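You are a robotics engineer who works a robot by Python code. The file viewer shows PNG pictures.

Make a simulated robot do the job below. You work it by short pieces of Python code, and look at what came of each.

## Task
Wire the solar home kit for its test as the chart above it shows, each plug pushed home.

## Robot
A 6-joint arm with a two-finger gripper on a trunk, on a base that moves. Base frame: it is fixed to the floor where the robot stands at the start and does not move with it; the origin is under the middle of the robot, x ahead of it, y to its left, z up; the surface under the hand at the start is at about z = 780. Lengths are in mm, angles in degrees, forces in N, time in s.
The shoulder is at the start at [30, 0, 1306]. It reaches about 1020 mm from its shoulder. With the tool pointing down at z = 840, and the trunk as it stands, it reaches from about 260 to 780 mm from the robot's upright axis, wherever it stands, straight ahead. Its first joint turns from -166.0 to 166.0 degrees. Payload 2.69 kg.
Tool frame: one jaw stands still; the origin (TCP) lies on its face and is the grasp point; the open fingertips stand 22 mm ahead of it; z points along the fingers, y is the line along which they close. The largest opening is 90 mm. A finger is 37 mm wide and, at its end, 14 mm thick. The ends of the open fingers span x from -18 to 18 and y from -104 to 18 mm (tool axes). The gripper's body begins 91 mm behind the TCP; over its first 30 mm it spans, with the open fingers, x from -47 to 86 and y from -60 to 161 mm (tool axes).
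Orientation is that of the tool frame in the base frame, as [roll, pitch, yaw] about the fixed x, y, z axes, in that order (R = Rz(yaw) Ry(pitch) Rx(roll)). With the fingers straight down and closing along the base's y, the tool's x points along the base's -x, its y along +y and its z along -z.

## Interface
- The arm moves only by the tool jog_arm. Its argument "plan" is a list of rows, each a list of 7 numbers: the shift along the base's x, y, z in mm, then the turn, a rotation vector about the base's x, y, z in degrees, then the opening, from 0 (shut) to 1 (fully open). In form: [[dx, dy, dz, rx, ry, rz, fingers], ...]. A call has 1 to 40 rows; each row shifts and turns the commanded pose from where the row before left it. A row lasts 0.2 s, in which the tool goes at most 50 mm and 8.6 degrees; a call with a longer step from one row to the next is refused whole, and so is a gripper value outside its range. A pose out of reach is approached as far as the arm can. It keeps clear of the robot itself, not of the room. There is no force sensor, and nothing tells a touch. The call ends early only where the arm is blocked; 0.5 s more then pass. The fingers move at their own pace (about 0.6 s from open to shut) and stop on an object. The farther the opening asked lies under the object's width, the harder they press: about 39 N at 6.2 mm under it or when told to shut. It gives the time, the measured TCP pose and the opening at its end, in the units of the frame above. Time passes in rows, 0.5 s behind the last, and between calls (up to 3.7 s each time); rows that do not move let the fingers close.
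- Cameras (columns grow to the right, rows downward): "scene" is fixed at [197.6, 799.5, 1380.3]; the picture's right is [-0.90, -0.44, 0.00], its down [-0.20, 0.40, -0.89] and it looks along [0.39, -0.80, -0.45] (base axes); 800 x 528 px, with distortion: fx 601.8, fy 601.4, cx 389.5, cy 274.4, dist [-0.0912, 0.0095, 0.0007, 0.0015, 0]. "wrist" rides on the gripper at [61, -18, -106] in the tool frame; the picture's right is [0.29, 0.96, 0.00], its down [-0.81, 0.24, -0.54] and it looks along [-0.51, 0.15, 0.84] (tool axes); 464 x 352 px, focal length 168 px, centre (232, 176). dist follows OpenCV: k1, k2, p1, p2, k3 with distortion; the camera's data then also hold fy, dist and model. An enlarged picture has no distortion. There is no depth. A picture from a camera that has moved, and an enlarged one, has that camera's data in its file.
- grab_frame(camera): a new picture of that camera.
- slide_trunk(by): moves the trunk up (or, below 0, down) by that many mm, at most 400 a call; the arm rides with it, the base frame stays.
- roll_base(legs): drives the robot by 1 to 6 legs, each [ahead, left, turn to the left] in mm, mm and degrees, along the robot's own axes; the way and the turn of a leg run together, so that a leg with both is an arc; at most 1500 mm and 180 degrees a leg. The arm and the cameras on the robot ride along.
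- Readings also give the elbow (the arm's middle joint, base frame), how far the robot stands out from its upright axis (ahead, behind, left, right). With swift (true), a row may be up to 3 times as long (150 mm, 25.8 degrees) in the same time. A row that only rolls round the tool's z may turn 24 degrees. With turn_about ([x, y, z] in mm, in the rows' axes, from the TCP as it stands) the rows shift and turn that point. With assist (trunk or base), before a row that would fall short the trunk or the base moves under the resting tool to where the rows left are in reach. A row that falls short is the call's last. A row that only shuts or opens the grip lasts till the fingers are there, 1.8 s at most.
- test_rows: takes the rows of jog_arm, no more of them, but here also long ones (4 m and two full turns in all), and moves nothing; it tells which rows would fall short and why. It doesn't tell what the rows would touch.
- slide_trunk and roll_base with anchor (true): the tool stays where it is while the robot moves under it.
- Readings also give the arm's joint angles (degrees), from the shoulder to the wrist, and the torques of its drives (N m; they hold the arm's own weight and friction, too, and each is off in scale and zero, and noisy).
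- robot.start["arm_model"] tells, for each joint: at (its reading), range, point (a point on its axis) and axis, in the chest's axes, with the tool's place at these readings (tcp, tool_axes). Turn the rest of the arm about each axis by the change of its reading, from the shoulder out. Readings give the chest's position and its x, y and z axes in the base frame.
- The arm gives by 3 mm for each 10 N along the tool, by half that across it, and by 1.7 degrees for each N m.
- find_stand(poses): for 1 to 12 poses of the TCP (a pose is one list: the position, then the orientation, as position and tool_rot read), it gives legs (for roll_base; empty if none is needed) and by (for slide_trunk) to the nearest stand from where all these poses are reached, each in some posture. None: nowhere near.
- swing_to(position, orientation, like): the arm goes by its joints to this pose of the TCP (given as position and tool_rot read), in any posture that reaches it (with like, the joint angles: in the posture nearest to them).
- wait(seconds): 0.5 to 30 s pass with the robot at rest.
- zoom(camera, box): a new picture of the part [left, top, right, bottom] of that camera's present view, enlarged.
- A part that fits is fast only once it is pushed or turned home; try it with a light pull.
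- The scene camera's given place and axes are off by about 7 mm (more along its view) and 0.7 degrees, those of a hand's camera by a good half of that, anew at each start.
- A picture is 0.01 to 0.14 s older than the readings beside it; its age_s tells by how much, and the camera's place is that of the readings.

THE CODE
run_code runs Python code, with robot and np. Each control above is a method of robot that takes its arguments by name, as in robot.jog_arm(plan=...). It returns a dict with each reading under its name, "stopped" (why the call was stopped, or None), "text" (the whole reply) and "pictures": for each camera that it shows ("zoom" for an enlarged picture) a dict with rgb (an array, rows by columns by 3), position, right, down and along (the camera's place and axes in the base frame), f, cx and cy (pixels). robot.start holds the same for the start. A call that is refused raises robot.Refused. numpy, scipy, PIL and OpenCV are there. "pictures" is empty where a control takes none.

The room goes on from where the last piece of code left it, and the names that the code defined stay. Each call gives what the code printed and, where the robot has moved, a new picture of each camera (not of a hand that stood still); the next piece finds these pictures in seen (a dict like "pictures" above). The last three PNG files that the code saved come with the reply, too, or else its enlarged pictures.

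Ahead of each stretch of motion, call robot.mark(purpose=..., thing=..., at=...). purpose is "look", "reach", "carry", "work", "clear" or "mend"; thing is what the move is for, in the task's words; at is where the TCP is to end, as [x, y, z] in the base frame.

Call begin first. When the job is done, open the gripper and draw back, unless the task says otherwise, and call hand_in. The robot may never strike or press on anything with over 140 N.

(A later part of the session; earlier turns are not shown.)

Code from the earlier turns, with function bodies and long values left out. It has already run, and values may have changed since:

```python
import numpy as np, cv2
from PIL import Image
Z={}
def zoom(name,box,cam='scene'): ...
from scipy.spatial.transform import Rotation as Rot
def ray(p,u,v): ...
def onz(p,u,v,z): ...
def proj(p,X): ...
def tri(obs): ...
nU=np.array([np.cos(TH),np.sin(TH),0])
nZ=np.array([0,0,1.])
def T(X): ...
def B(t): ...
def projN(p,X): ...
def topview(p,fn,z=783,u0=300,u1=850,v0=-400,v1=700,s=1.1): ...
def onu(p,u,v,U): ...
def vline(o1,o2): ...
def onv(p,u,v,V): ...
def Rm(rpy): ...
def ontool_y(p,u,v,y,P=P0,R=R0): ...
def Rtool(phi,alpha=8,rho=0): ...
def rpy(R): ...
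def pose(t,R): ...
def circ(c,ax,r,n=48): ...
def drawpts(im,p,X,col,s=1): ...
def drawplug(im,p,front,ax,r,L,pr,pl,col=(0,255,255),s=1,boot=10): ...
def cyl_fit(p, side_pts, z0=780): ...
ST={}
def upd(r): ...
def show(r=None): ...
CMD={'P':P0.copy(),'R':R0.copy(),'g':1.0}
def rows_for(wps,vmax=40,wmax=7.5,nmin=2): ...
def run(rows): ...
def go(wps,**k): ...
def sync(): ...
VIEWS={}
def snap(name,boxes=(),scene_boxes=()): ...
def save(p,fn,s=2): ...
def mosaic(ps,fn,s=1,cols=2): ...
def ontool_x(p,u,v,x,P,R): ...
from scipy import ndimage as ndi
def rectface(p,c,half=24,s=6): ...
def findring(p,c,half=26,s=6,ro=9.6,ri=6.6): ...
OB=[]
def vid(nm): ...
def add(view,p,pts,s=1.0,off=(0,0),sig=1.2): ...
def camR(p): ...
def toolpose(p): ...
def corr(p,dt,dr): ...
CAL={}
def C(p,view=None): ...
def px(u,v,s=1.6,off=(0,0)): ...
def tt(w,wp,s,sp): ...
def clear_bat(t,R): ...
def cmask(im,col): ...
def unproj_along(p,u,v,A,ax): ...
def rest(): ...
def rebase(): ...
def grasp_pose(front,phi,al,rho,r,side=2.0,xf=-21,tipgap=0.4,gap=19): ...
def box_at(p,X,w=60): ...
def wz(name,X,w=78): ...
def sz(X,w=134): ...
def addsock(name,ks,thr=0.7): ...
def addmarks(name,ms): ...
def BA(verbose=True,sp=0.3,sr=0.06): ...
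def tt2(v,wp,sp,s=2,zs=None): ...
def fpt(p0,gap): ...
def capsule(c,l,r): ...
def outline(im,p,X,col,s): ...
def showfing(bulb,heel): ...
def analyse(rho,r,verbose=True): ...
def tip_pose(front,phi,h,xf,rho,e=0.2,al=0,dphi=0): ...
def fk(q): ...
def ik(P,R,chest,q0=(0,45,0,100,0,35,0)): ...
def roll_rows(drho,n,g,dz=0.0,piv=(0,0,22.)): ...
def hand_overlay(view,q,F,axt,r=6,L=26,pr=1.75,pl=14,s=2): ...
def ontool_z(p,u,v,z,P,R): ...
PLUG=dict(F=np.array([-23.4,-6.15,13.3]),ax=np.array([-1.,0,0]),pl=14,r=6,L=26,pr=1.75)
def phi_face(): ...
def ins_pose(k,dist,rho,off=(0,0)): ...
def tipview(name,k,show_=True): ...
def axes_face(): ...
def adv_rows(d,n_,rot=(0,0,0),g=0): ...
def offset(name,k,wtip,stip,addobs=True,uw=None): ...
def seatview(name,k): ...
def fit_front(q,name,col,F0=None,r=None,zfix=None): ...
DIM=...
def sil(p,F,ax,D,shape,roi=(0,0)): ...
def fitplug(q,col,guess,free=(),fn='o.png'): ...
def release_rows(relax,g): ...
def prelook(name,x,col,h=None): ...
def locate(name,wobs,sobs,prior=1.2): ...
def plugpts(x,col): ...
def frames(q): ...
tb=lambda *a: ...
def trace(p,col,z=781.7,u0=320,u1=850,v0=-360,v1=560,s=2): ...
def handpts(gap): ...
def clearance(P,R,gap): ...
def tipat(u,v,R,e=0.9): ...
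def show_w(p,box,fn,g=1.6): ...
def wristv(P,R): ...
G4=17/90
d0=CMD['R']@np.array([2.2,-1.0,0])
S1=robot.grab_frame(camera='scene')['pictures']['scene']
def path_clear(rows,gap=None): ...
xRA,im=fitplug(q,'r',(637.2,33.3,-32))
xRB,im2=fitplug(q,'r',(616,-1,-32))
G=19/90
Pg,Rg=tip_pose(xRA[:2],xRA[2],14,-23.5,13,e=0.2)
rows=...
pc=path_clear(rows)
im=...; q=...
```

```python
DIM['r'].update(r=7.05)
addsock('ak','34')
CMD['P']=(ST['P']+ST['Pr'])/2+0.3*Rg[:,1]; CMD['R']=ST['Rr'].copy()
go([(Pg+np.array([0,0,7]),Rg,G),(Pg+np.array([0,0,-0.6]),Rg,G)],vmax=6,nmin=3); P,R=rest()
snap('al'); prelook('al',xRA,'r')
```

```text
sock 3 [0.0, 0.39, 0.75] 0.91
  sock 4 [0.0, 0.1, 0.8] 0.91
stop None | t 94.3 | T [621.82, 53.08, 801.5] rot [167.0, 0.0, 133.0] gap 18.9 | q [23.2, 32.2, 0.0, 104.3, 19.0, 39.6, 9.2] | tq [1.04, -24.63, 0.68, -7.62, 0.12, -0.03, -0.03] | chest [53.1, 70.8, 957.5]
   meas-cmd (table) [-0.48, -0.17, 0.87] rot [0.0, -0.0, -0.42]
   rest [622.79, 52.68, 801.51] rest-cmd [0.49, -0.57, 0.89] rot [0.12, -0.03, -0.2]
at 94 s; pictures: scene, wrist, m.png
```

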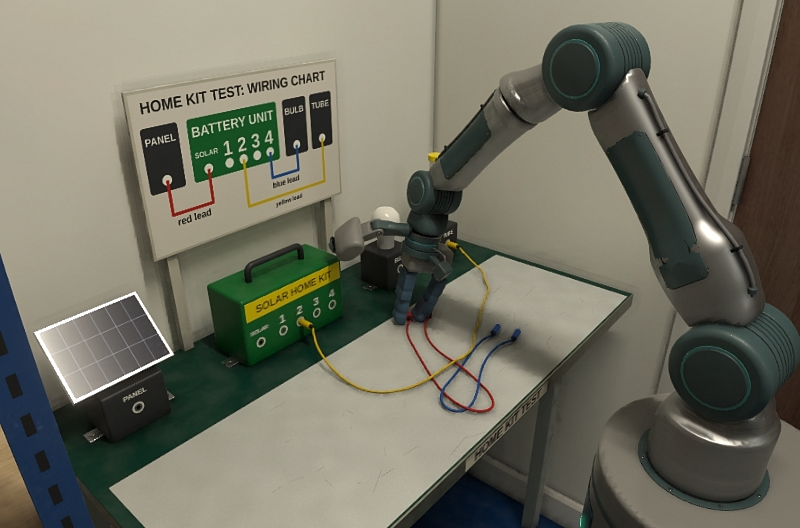

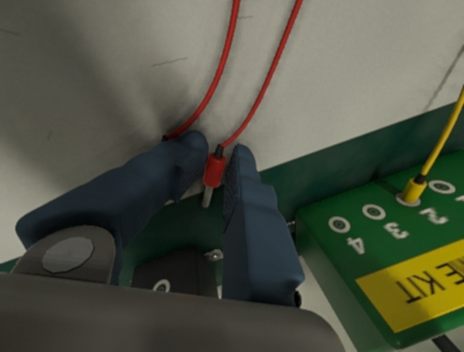

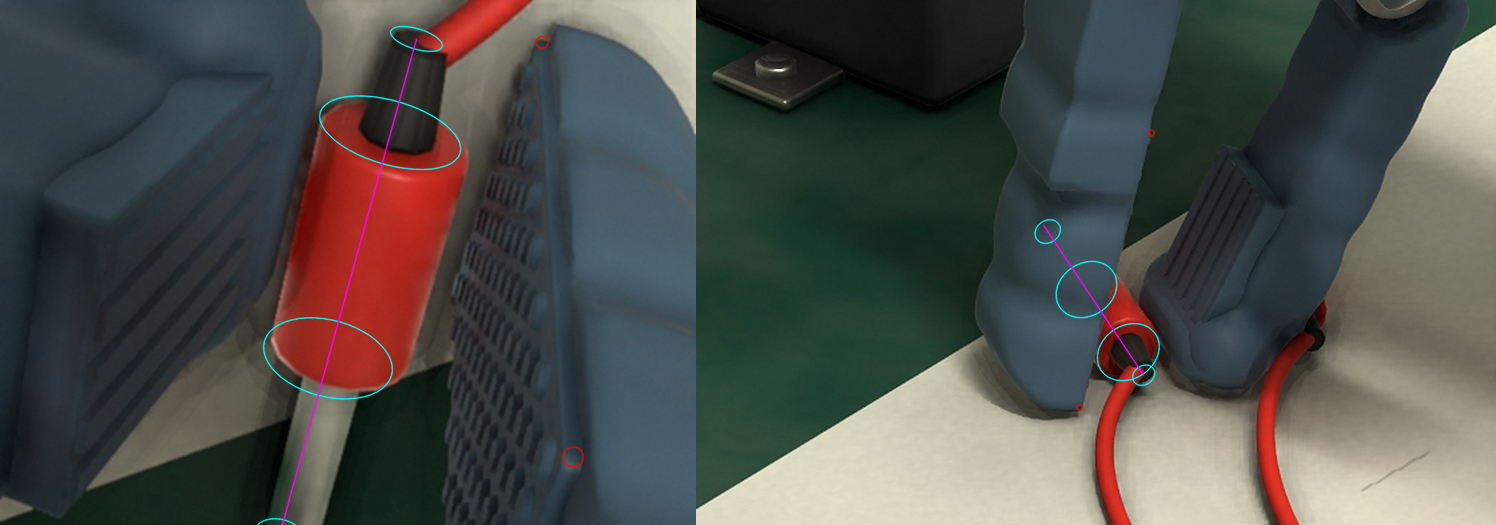

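```python
GN=13.3/90; GR=7.4/90
run([[0,0,-0.4,0,0,0,GN],[0,0,0,0,0,0,GN]]+roll_rows(9,2,GN,-1.2)+[[0,0,-0.6,0,0,0,GN],[0,0,0,0,0,0,GR]]); P,R=rest()
print('tip',T(P+R@np.array([0,0,22.])))
PLUG.update(F=np.array([-23.5,-7.1,11.6]),r=7.05,L=28,pr=3,pl=30)
snap('am',boxes=[[165,135,265,211]],scene_boxes=[[370,270,460,329]])
print(fit_front(VIEWS['am_0'],'am','r'))
Image.fromarray(hand_overlay('am',VIEWS['am_0'],PLUG['F'],PLUG['ax'],7.05,28,3,30)).save('m.png'); save(Z['am_0'],'s0.png',1)
```

```text
stop None | t 96.1 | T [620.73, 49.29, 800.7] rot [158.3, -0.1, 133.6] gap 12.4 | q [26.9, 32.0, 0.0, 107.1, 34.1, 38.4, -7.2] | tq [0.16, -19.15, 1.24, -5.97, 0.25, 0.34, -0.06] | chest [52.7, 70.9, 957.5]
   meas-cmd (table) [0.18, -1.17, 3.31] rot [-0.2, 0.24, 0.18]
   rest [621.16, 49.44, 801.33] rest-cmd [0.61, -1.03, 3.94] rot [-0.25, 0.03, 0.19]
tip [625.5  56.3 780.9]
(array([-21.1,  -7.1,  11.6]), 0.15)
at 96 s; pictures: scene, wrist, m.png, s0.png
```

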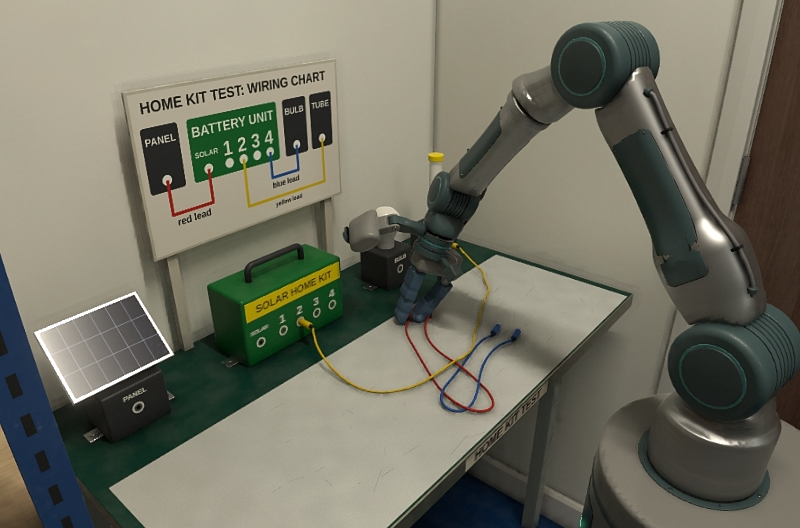

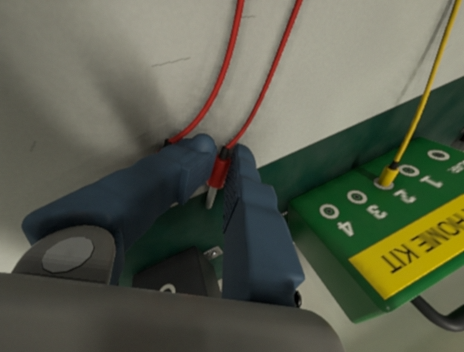

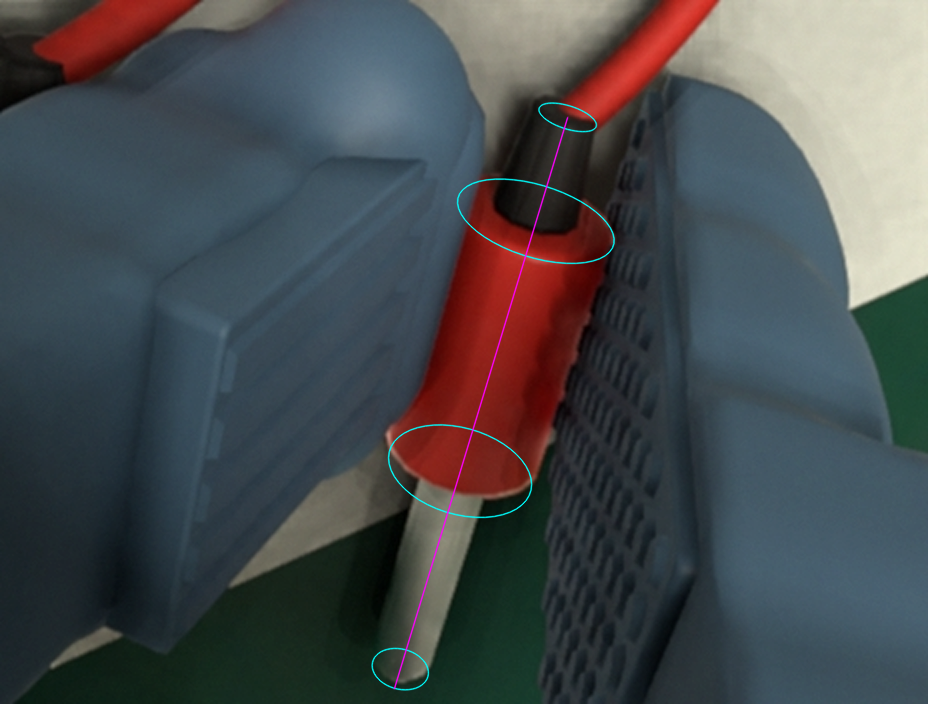

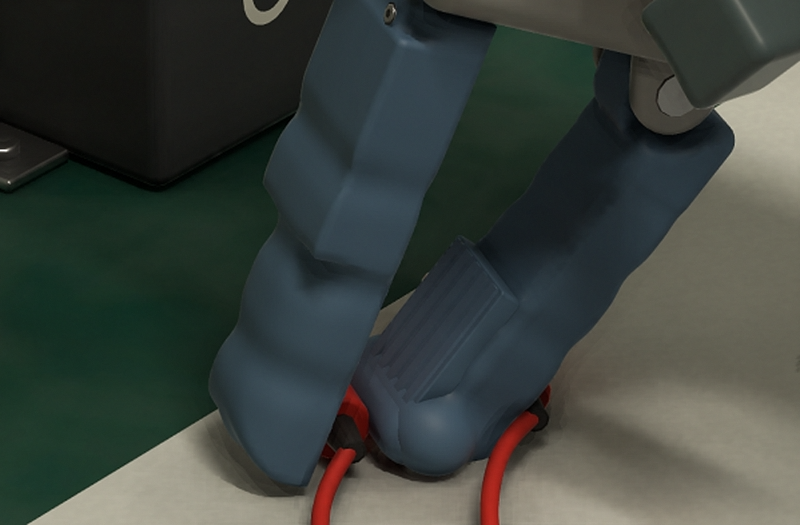

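```python
PLUG.update(F=np.array([-21.6,-6.8,12.2]))
Pi,Ri=ins_pose('S',8,20); print(T(Pi))
robot.mark(purpose='carry',thing='red plug to SOLAR',at=[float(x) for x in Pi])
rows=rows_for([(CMD['P']+np.array([0,0,28]),CMD['R'],GR),(tb(622,130,862),Rtool(-20,0,21),GR),(tb(628,250,866),Rtool(-6,0,20),GR),(Pi-14*nU+np.array([0,0,5]),Ri,GR),(Pi,Ri,GR)],vmax=24,wmax=7)
print(len(rows),path_clear(rows))
run(rows); rest()
snap('an',scene_boxes=[[230,270,560,430]]); save(Z['an_0'],'s0.png',1); qw,qs=tipview('an','S')
q=wz('an',ST['Pr']+ST['Rr']@np.array([-25,-7,12.]),80); VIEWS['an_p']=q; print(fit_front(q,'an','r'))
```

```text
[665.6 316.9 833.6]
16 {'bat': (35, 15)}
stop None | t 99.8 | T [664.89, 316.66, 833.3] rot [159.8, 0.0, 165.1] gap 12.4 | q [0.8, 39.7, 0.0, 85.6, 25.1, 52.1, -1.1] | tq [0.92, -29.1, 0.86, -8.97, 0.45, -0.09, 0.03] | chest [53.6, 71.4, 957.7]
   meas-cmd (table) [-0.73, -0.25, -0.31] rot [0.2, -0.0, -0.0]
   rest [666.15, 317.69, 832.86] rest-cmd [0.52, 0.78, -0.74] rot [0.25, -0.12, -0.11]
pred wrist tip [373.7 213.4] scene tip [1133.6  282.1]
(array([-21.5,  -6.8,  12.2]), 0.07)
at 100 s; pictures: scene, wrist, s0.png, m.png
```

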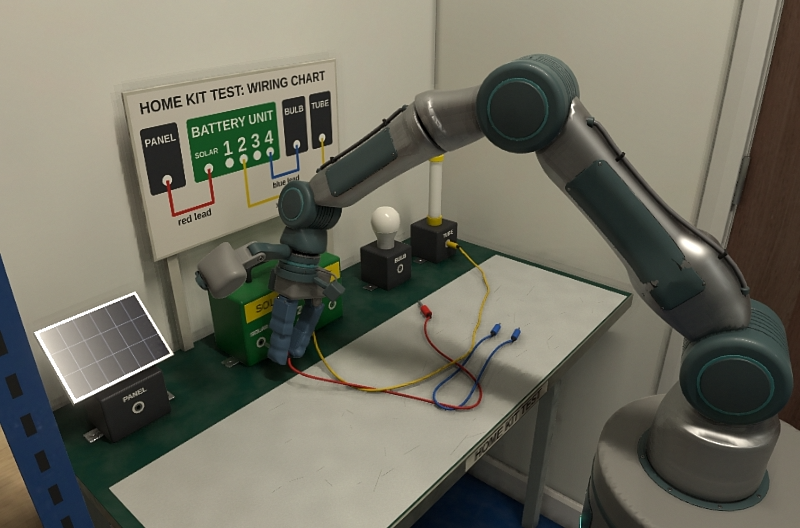

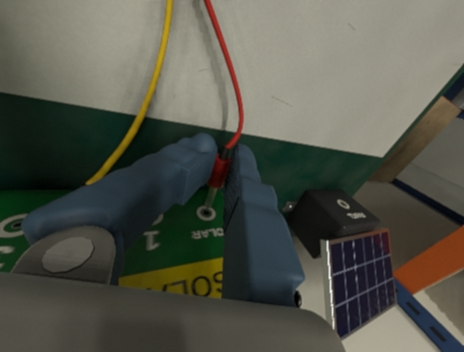

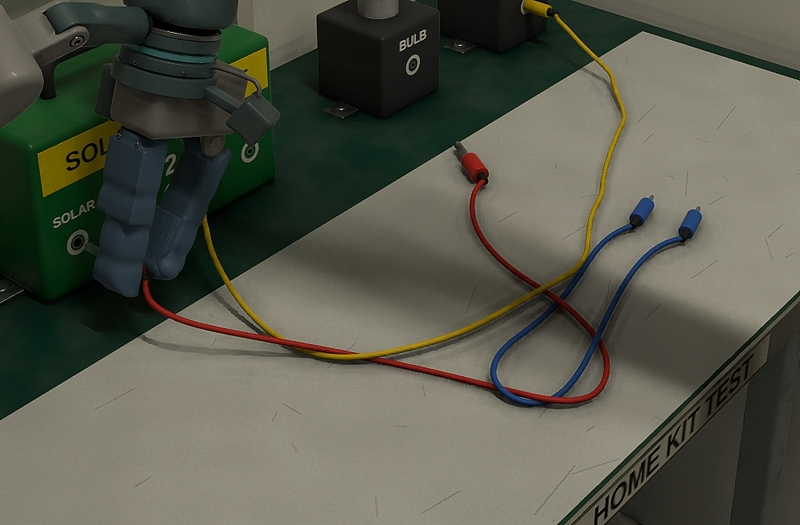

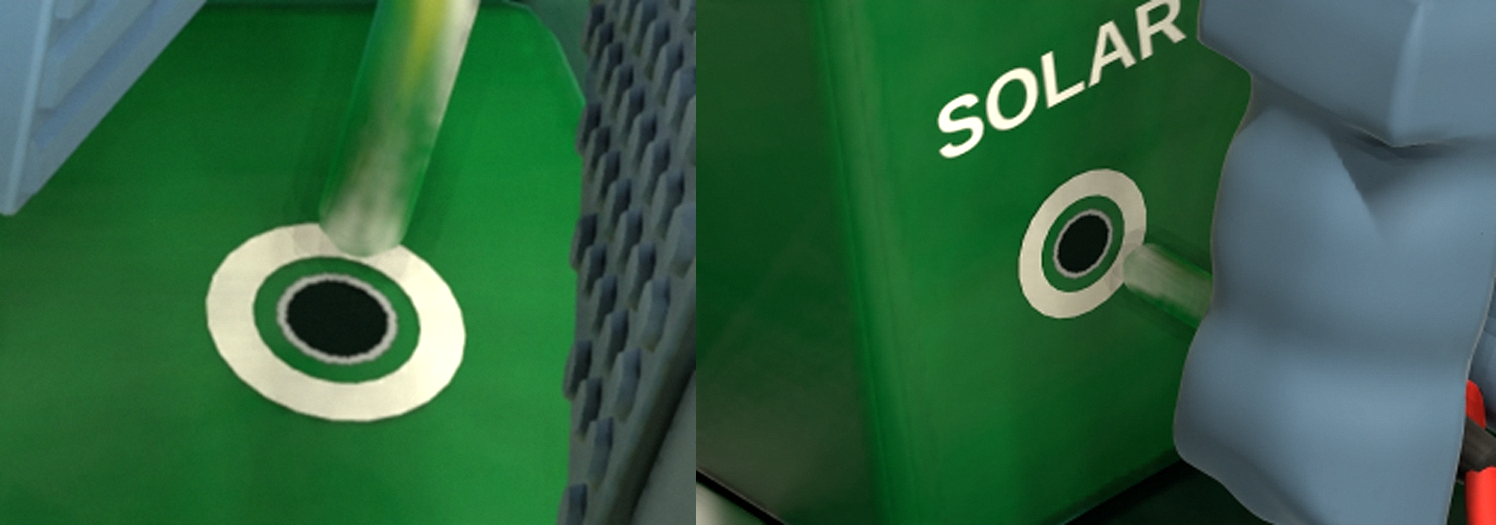

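```python
PLUG.update(pr=3.15)
def pinview(name,k,rel,s=2,w=200):
    """draw a pin whose end rim centre is at rel (in, left, up) from the socket; cameras are tied to the socket"""
    qw,qs=VIEWS[name+'_w'],Z[name+'_s']; S=CAL['X']['s'+k]; Sb=B(S); n,l=axes_face()
    uw=findring(C(qw),S,half=16)[0]; so=[o for o in OB if o[0]=='scene' and o[2]=='s'+k][0]
    pw=dict(C(qw)); o,d=ray(pw,*uw); pw['position']=pw['position']+(Sb-o)-d*((Sb-o)@d)
    ps=dict(C(qs)); o,d=ray(C(so[1]),*so[3]); ps['position']=ps['position']+(Sb-o)-d*((Sb-o)@d)
    E=Sb+rel[0]*n+rel[1]*l+rel[2]*nZ; ims=[]; r=PLUG['pr']
    for p,sc in ((pw,3),(ps,4)):
        im=cv2.resize(p['rgb'],None,fx=sc,fy=sc,interpolation=cv2.INTER_CUBIC); im=np.clip(im*(120/np.percentile(im,80)),0,255).astype(np.uint8)
        side=np.cross(E-p['position'],n); side/=np.linalg.norm(side)
        drawpts(im,p,circ(E,n,r),(255,0,255),sc); drawpts(im,p,circ(Sb,n,9.6),(255,0,0),sc)
        for sg in(-1,1): drawpts(im,p,[E+sg*r*side-3*n,E+sg*r*side-25*n],(255,0,255),sc)
        c=((proj(p,E-2*n)+.5)*sc).astype(int); x0=int(np.clip(c[0]-350,0,im.shape[1]-700)); y0=int(np.clip(c[1]-350,0,im.shape[0]-700)); ims.append(im[y0:y0+700,x0:x0+700])
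    Image.fromarray(np.hstack(ims)).save('m.png')
off=offset('an','S',(365,224),(1143,267)); pinview('an','S',off)
```

```text
ring [336.9, 316.6] 0.83 cam shift [0.43, -0.26, 0.36]
tip centre - socket, by model depth [-8.91, 0.22, -0.43]
tip centre - socket, triangulated [-10.65, -0.54, 0.99] [0.2 0.2] in tool [-48.01, -7.4, 10.6]
pin direction (yaw, pitch) [-0.1  0.1]
at 100 s; pictures: m.png
```

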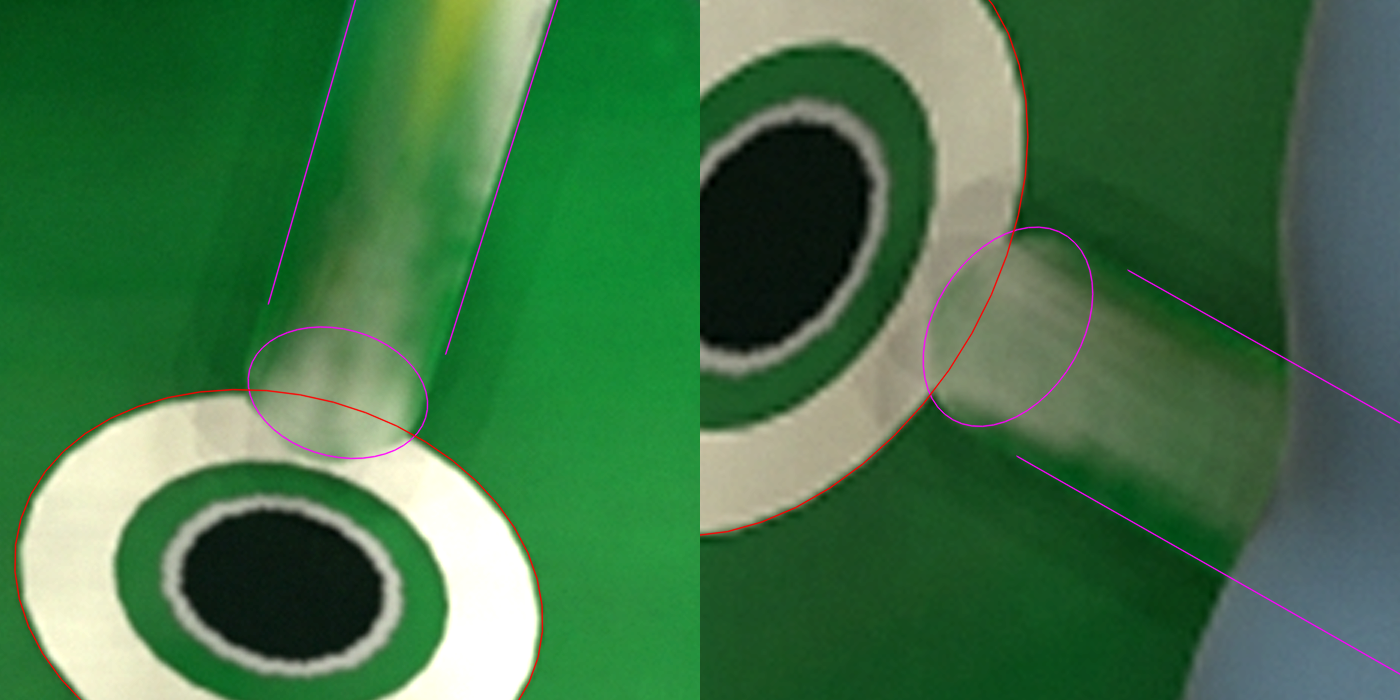

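```python
PLUG.update(F=np.array([-20.6,-7.2,10.9]),pl=30.5)
robot.mark(purpose='work',thing='push red plug into SOLAR',at=[float(x) for x in CMD['P']+38*axes_face()[0]])
run(adv_rows((8.3,0.55,-0.95),3,g=GR)); rest()
snap('ao'); qw,qs=tipview('ao','S')
```

```text
stop None | t 101.1 | T [673.62, 317.68, 834.0] rot [159.8, 0.0, 165.2] gap 12.4 | q [0.9, 40.8, 0.0, 83.7, 24.8, 52.9, -0.8] | tq [0.39, -28.74, 1.11, -9.36, 0.51, -0.08, -0.11] | chest [53.7, 71.4, 957.7]
   meas-cmd (table) [-0.31, 0.27, 1.34] rot [0.2, -0.0, 0.1]
   rest [673.3, 317.93, 833.1] rest-cmd [-0.63, 0.52, 0.45] rot [0.17, -0.04, -0.01]
pred wrist tip [368.1 260.1] scene tip [1115.7  272.7]
at 101 s; pictures: scene, wrist, m.png
```

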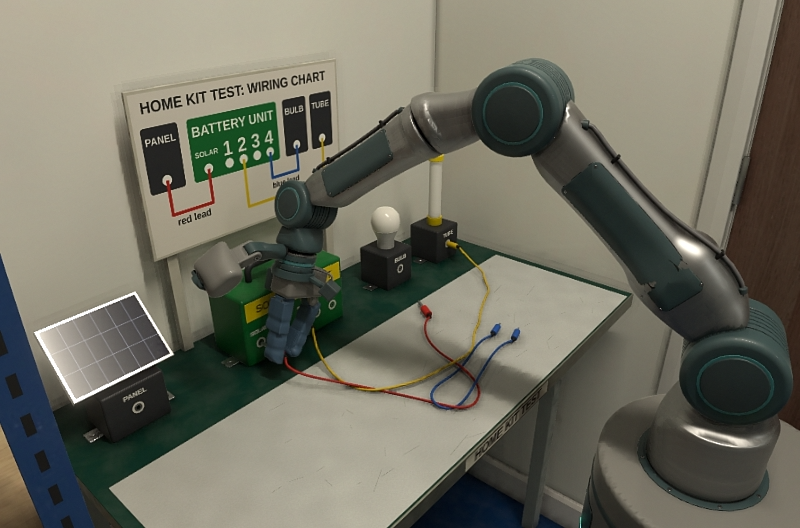

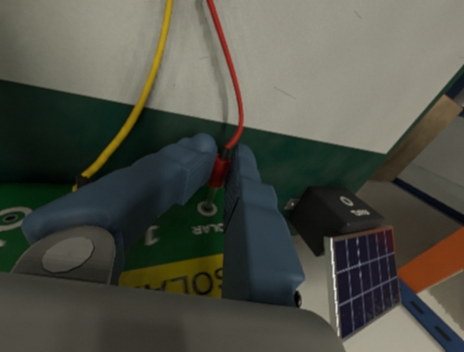

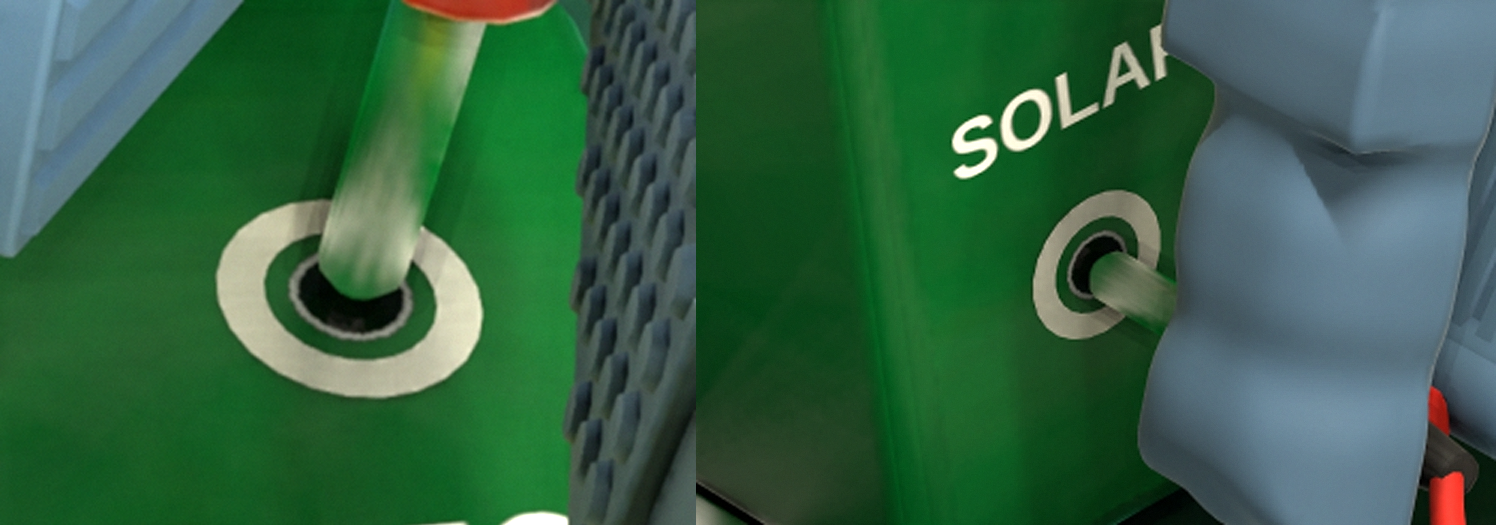

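```python
off=offset('ao','S',(364,266),(1109,275))
togo=-off[0]+27.4
run(adv_rows((1.2,-off[1],-off[2]),1,g=GR)+adv_rows((togo-1.2,0,0),7,g=GR)); rest()
snap('ap'); seatview('ap','S'); print(fit_front(VIEWS['ap_w'],'ap','r'))
```

```text
ring [351.1, 292.8] 0.83 cam shift [0.09, -0.07, 0.07]
tip centre - socket, by model depth [-3.27, 0.06, 0.61]
tip centre - socket, triangulated [-2.63, 0.37, -0.17] [0.1 0.1] in tool [-49.2, -7.33, 11.75]
pin direction (yaw, pitch) [-0.  0.]
stop None | t 103.2 | T [699.74, 317.31, 833.4] rot [159.9, -0.3, 165.1] gap 12.4 | q [1.5, 44.6, 0.0, 76.5, 23.8, 56.5, 0.5] | tq [2.38, -29.07, 0.99, -12.91, 0.33, -2.43, 0.03] | chest [53.9, 71.2, 956.4]
   meas-cmd (table) [-4.22, 0.48, 0.57] rot [0.1, 0.3, -0.0]
   rest [700.13, 317.44, 833.36] rest-cmd [-3.83, 0.61, 0.53] rot [0.09, 0.22, 0.01]
model front - socket [-4.55, -0.03, 0.75]
(array([-20.6,  -7.2,  10.9]), 0.06)
at 103 s; pictures: scene, wrist, m.png
```

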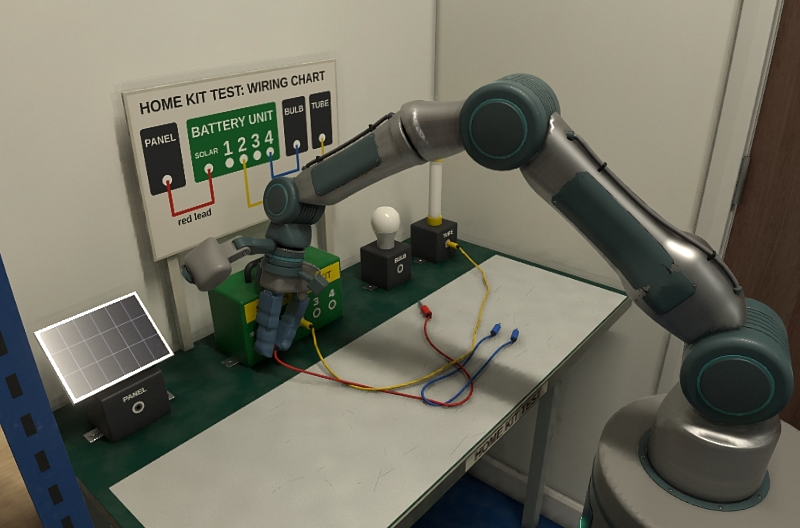

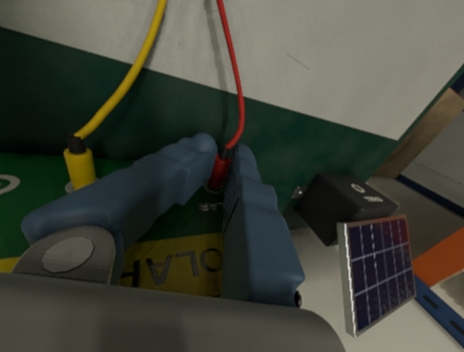

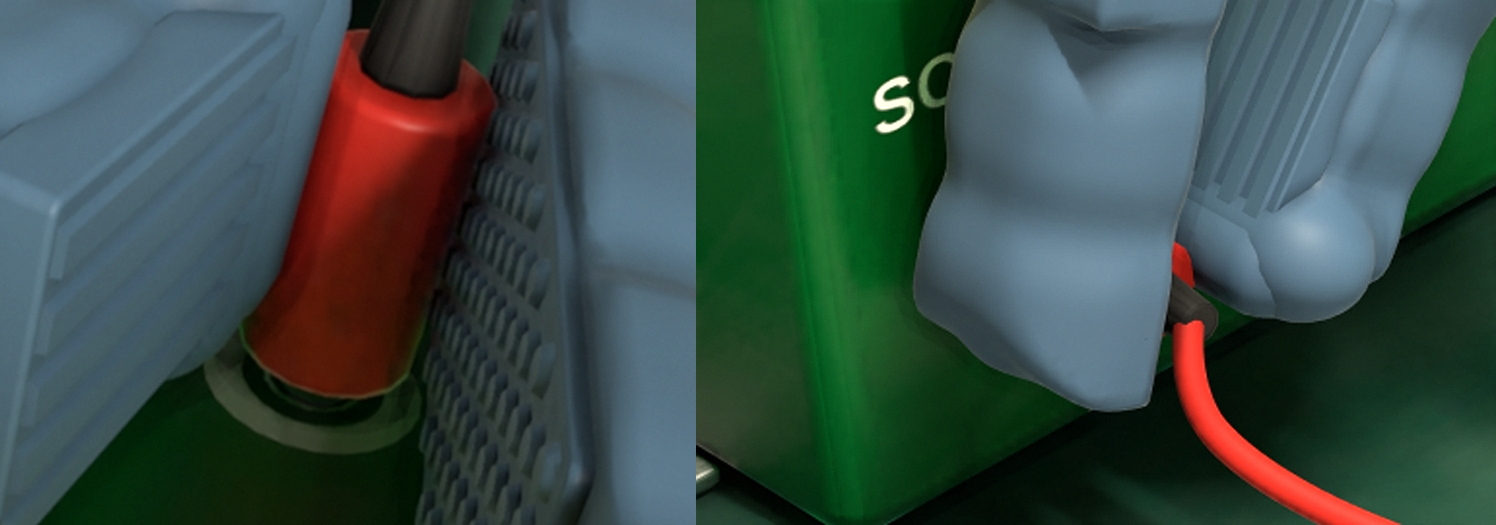

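```python
run(adv_rows((6.5,0,0),3,g=GR)); rest()
snap('aq'); seatview('aq','S'); print(fit_front(VIEWS['aq_w'],'aq','r'))
```

```text
stop None | t 104.1 | T [702.95, 318.86, 833.4] rot [160.0, 1.0, 163.9] gap 12.4 | q [1.4, 44.7, 0.0, 76.7, 23.7, 54.8, 1.1] | tq [5.0, -31.18, 1.07, -19.88, 0.22, -4.61, -0.47] | chest [51.0, 73.7, 957.2]
   meas-cmd (table) [-7.5, 2.08, 0.57] rot [-0.02, -1.0, -1.2]
   rest [704.28, 317.64, 832.7] rest-cmd [-6.18, 0.85, -0.12] rot [0.06, -1.04, -1.15]
model front - socket [-0.19, -0.23, 0.55]
(array([-20.5,  -7.2,  10.9]), 0.12)
at 104 s; pictures: scene, wrist, m.png
```

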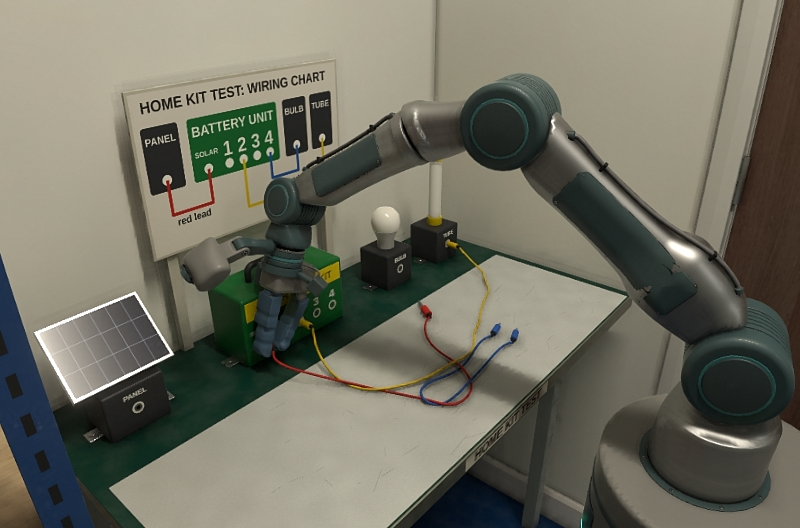

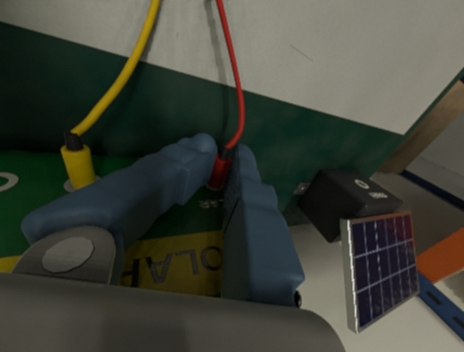

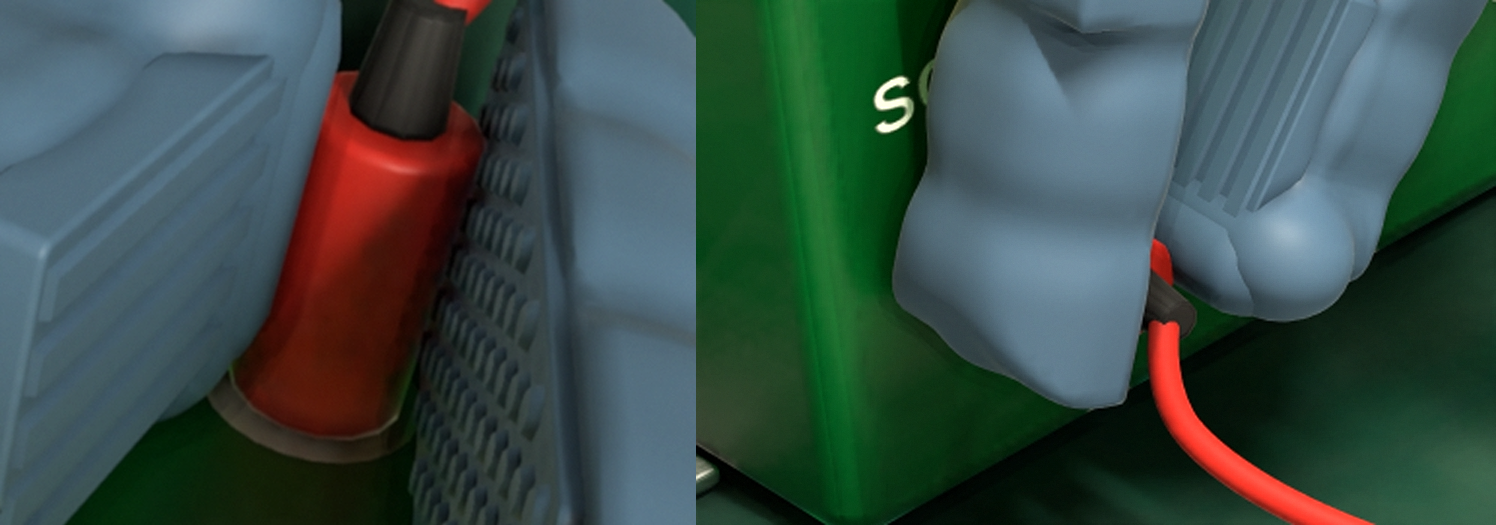

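```python
def seatgap(name,k,col,r,fn=None):
    q=VIEWS[name+'_w']; p=C(q); S=B(CAL['X']['s'+k]); n,l=axes_face(); img=q['rgb'].astype(float)
    up=p['position']-S; up-=n*(up@n); up/=np.linalg.norm(up); sd=np.cross(n,up); angs=np.radians(np.linspace(-40,40,17)); ts=np.linspace(4,14,201)
    gray=ndi.gaussian_filter(img.min(2),0.8); cm=ndi.gaussian_filter(np.clip(cmask(q['rgb'],col),0,1.5)*img.max(2),0.8); ro=[];rp=[]
    for a in angs:
        e=np.cos(a)*up+np.sin(a)*sd; u,v=projN(p,S+ts[:,None]*e)
        g=-np.gradient(ndi.map_coordinates(gray,[v,u],order=1)); g2=-np.gradient(ndi.map_coordinates(cm,[v,u],order=1))
        j=g2.argmax(); g[:j+18]=0; ro.append(ts[g.argmax()]); rp.append(ts[j])
    band=np.median(np.array(ro)-np.array(rp)); d=p['position']-S; tanv=abs(d@up)/abs(d@n)
    print(name,'ring outer',round(float(np.median(ro)),2),'rim',round(float(np.median(rp)),2),'band',round(float(band),2),'gap',round(float((band-(9.6-r))/tanv),2))
for nm,k,col,r in (('n','2','y',5.9),('o','2','y',5.9),('p','2','y',5.9),('ai','T','y',5.9),('aj','T','y',5.9),('ap','S','r',6.95),('aq','S','r',6.95)): seatgap(nm,k,col,r)
print(clearance(ST['Pr'],ST['Rr'],12.4))
q=sz(B(CAL['X']['sS'])+tb(-10,-20,70),100); save(q,'s0.png',1)
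```

```text
n ring outer 12.6 rim 10.8 band 1.9 gap -1.33
o ring outer 11.2 rim 7.35 band 3.75 gap 0.04
p ring outer 10.05 rim 6.25 band 3.75 gap 0.04
ai ring outer 9.9 rim 6.3 band 3.55 gap -0.12
aj ring outer 8.35 rim 4.6 band 3.75 gap 0.04
ap ring outer 9.5 rim 4.0 band 5.5 gap 2.09
aq ring outer 10.25 rim 6.85 band 3.4 gap 0.56
{'bat': 0, 'handle': 31}
at 104 s; pictures: s0.png
```

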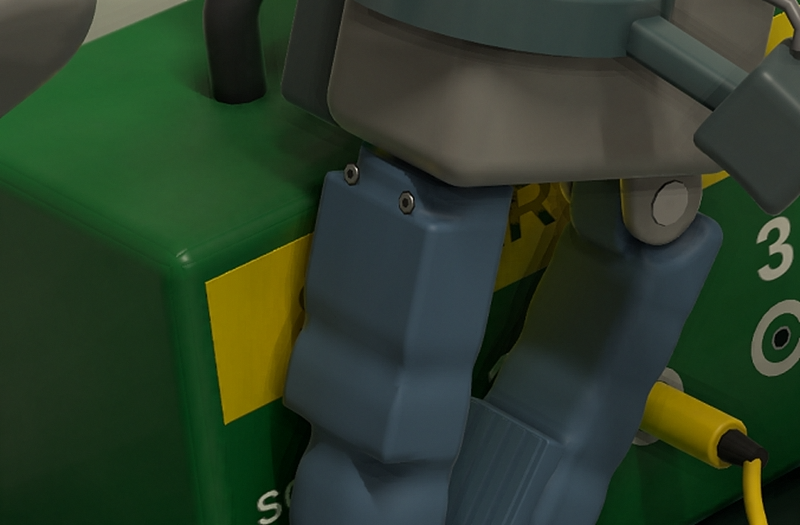

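```python
robot.mark(purpose='work',thing='push red plug home in SOLAR',at=[float(x) for x in ST['Pr']-4*axes_face()[0]])
GO=17/90
rows=adv_rows((-6.2,0,0),2,g=GR)+[[0,0,0,0,0,0,GO]]
rows+=[[float(x) for x in CMD['R']@np.array([2.3,0.4,1.5])]+[0,0,0,GO],[float(x) for x in CMD['R']@np.array([2.3,-0.2,1.5])]+[0,0,0,GO],[0,0,0,0,0,0,GO],[0,0,0,0,0,0,0]]
run(rows); rest()
PLUG.update(F=np.array([-25,-7.2,8.0]))
snap('ar'); seatview('ar','S'); print(fit_front(VIEWS['ar_w'],'ar','r')); seatgap('ar','S','r',6.95)
```

```text
stop None | t 106.4 | T [700.73, 317.87, 831.6] rot [160.2, 0.3, 165.1] gap 12.9 | q [1.3, 44.4, 0.0, 77.0, 23.6, 55.7, 0.5] | tq [0.93, -26.96, 0.97, -8.96, 0.45, 0.44, -0.12] | chest [53.8, 70.4, 957.8]
   meas-cmd (table) [1.07, -0.2, 1.53] rot [-0.2, -0.3, -0.0]
   rest [702.47, 317.45, 829.74] rest-cmd [2.8, -0.62, -0.34] rot [-0.07, -0.28, -0.08]
model front - socket [2.28, -1.07, 0.07]
(array([-22.3,  -7.2,   8. ]), 0.06)
ar ring outer 9.25 rim 6.65 band 2.55 gap -0.07
at 106 s; pictures: scene, wrist, m.png
```

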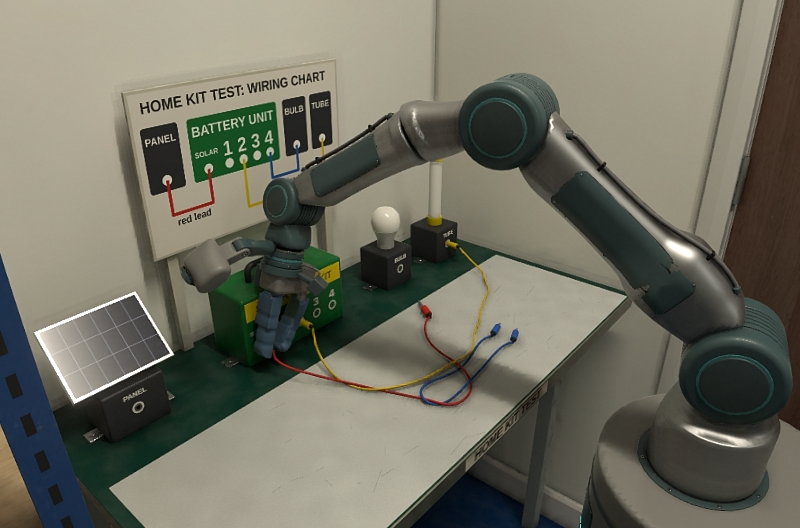

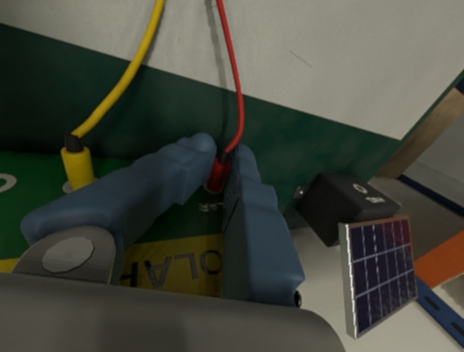

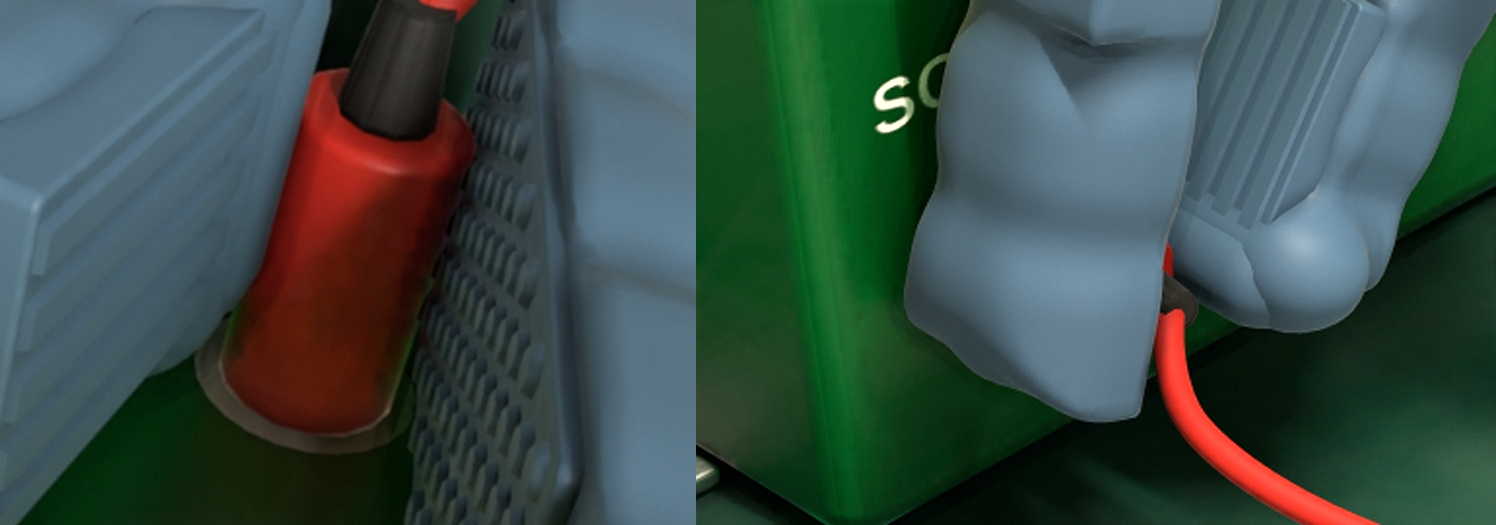

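```python
robot.mark(purpose='work',thing='light pull on red plug in SOLAR',at=[float(x) for x in ST['Pr']])
run(adv_rows((-1.5,0,0),2,g=0)); rest()
snap('as'); seatview('as','S'); seatgap('as','S','r',6.95)
S1=robot.grab_frame(camera='scene')['pictures']['scene']
topview(C(S1),'top.png',z=782,u0=320,u1=850,v0=-360,v1=560,s=1.4)
q=sz(tb(450,-35,786),64); 
xBA,im=fitplug(q,'b',(474,-47,-75)); xBB,im2=fitplug(q,'b',(436,-50,-75)); mosaic([im,im2],'o.png',0.9)
```

```text
stop None | t 106.8 | T [700.71, 317.97, 831.7] rot [160.2, 0.2, 165.0] gap 12.9 | q [1.3, 44.3, 0.0, 77.1, 23.6, 55.6, 0.5] | tq [-2.16, -29.43, 1.17, -6.87, 0.79, 1.72, 0.04] | chest [54.9, 70.3, 957.8]
   meas-cmd (table) [2.54, -0.11, 1.63] rot [-0.2, -0.2, -0.1]
   rest [702.55, 317.47, 829.82] rest-cmd [4.39, -0.62, -0.25] rot [-0.06, -0.25, -0.12]
model front - socket [2.36, -1.06, 0.14]
as ring outer 9.35 rim 6.9 band 2.6 gap -0.04
plug [469.6, -36.5, -76.87]
plug [433.69, -40.56, -69.33]
at 107 s; pictures: scene, wrist, m.png, top.png, o.png
```

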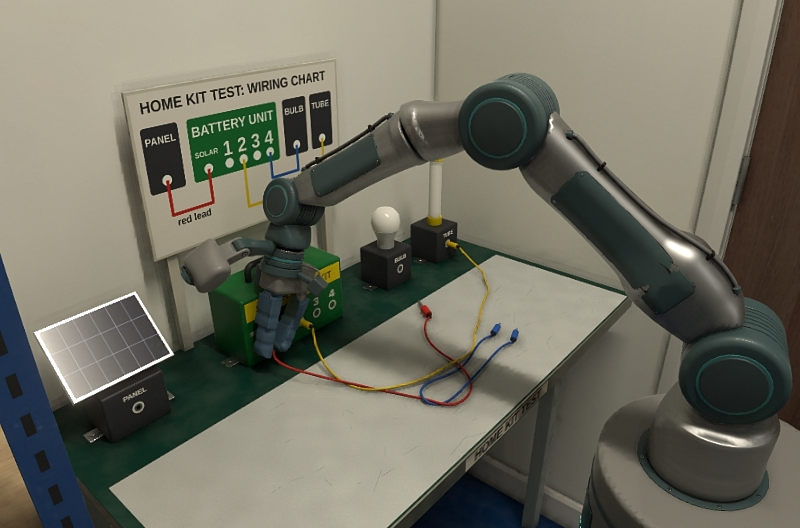

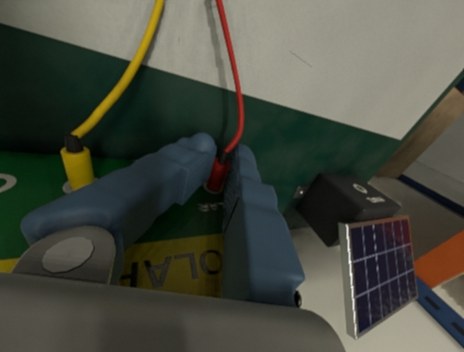

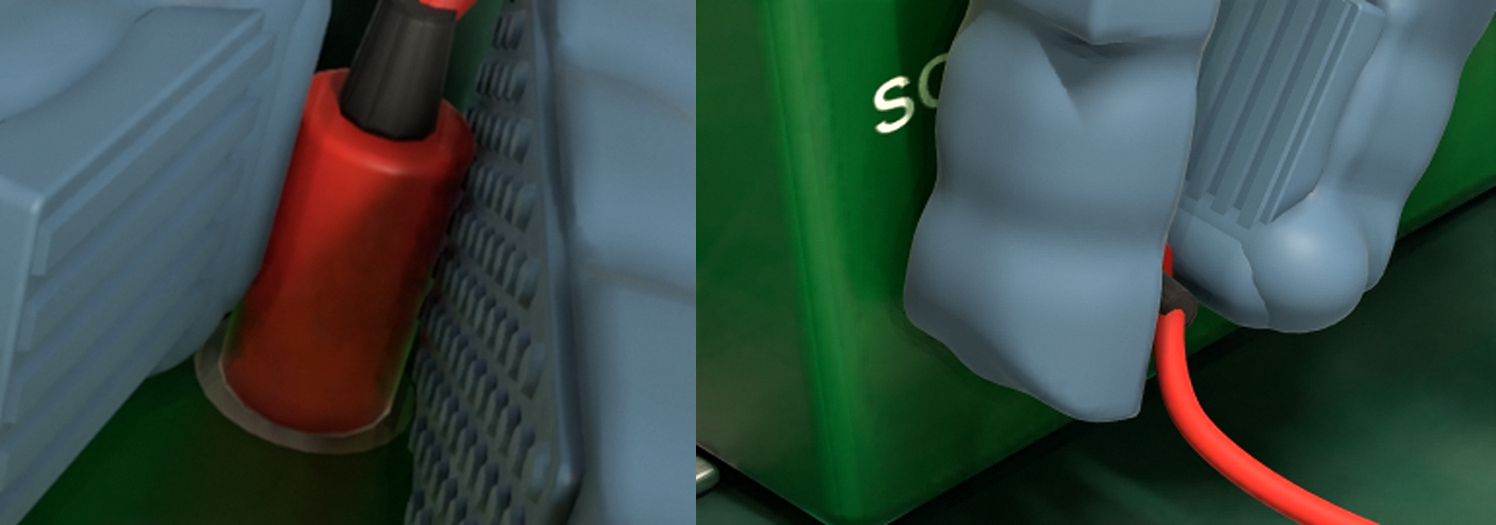

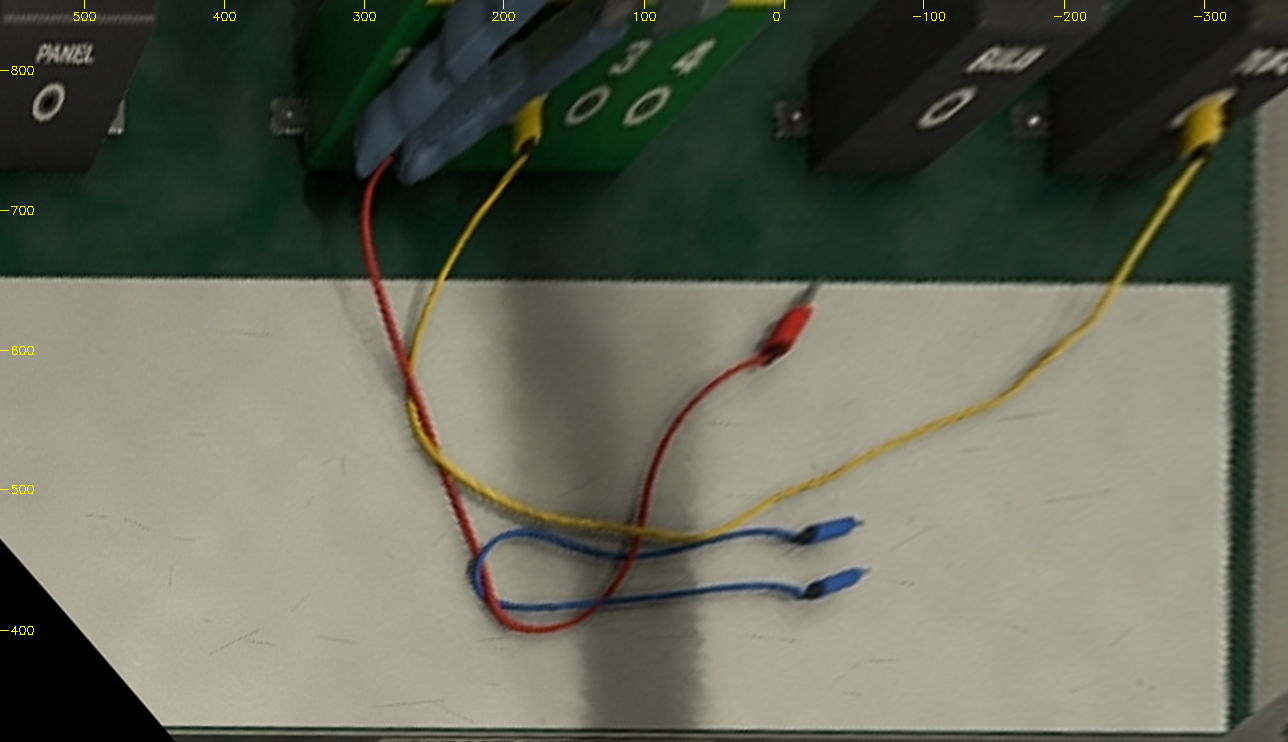

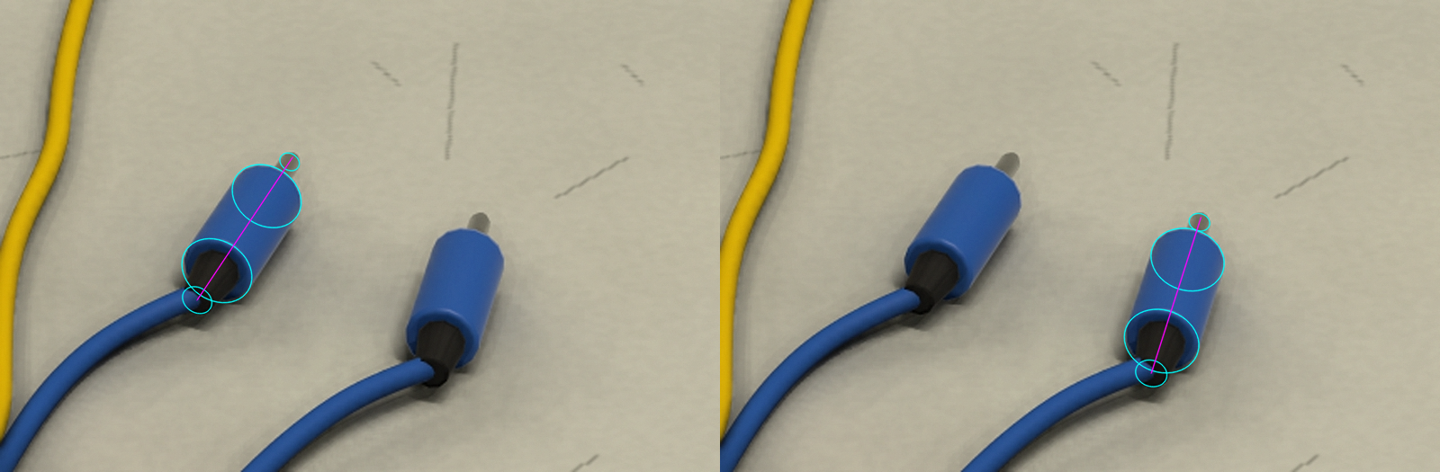

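```python
ch=np.array(ST['r']['chest position'])
for rho in (18,23,27.5):
    for nm,x in (('BB',xBB),('BA',xBA)):
        Pg,Rg=tip_pose(x[:2],x[2],12.5,-24.5,rho); print(nm,rho,T(Pg),ik(Pg,Rg,ch,(40,15,0,130,40,20,0)))
G=14.5/90; GO=19/90
Pg,Rg=tip_pose(xBB[:2],xBB[2],13.0,-24.3,18,e=0.2)
rel=adv_rows((2.6,0,0),1,g=0)+[[0,0,0,0,0,0,GO]]
for d in ((0.8,1.5,-4),(4,1.5,-14),(10,0,-18)): rel.append([float(x) for x in CMD['R']@np.array(d)]+[0,0,0,GO])
C0=dict(CMD); CMD['P']=CMD['P']+np.sum(np.array(rel)[:,:3],0); CMD['g']=GO
rows=rows_for([(tb(620,250,885),Rtool(-12,0,19),G),(Pg+tb(35,60,65),Rtool(-58,0,18),G),(Pg+np.array([0,0,14]),Rg,G)],vmax=38,wmax=7.5); CMD.update(C0)
C0=dict(CMD); P2,R2=tip_pose(xBB[:2],xBB[2],13.0,-24.3,27.5,e=0.2); CMD['P'],CMD['R']=Pg+np.array([0,0,14]),Rg
ext=rows_for([(Pg,Rg,G),(P2,R2,G)]); CMD.update(C0)
print(len(rows),path_clear(rel+rows),robot.test_rows(plan=rel+rows+ext)['text'])
```

```text
BB 18 [430.4 -15.6 800.7] (array([ 38.,  13., 141.,  44.,  18.,   4.]), 0.0)
BA 18 [469.6 -11.3 800.7] (array([ 34.,  16., 137.,  38.,  16.,  22.]), 0.0)
BB 23 [428.7 -16.3 800. ] (array([ 41.,  13., 144.,  66.,  18., -20.]), 0.0)
BA 23 [467.8 -11.8 800. ] (array([ 36.,  15., 140.,  65.,  14.,  -6.]), 0.0)
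BB 27.5 [427.2 -16.8 799.3] (array([ 44.,  13., 146.,  83.,  21., -39.]), 0.0)
BA 27.5 [466.3 -12.1 799.3] (array([ 38.,  15., 142.,  90.,  16., -33.]), 0.0)
14 {'bat': (0, 0), 'handle': (30, 0)} every row is in reach
at 107 s; pictures: scene, wrist
```

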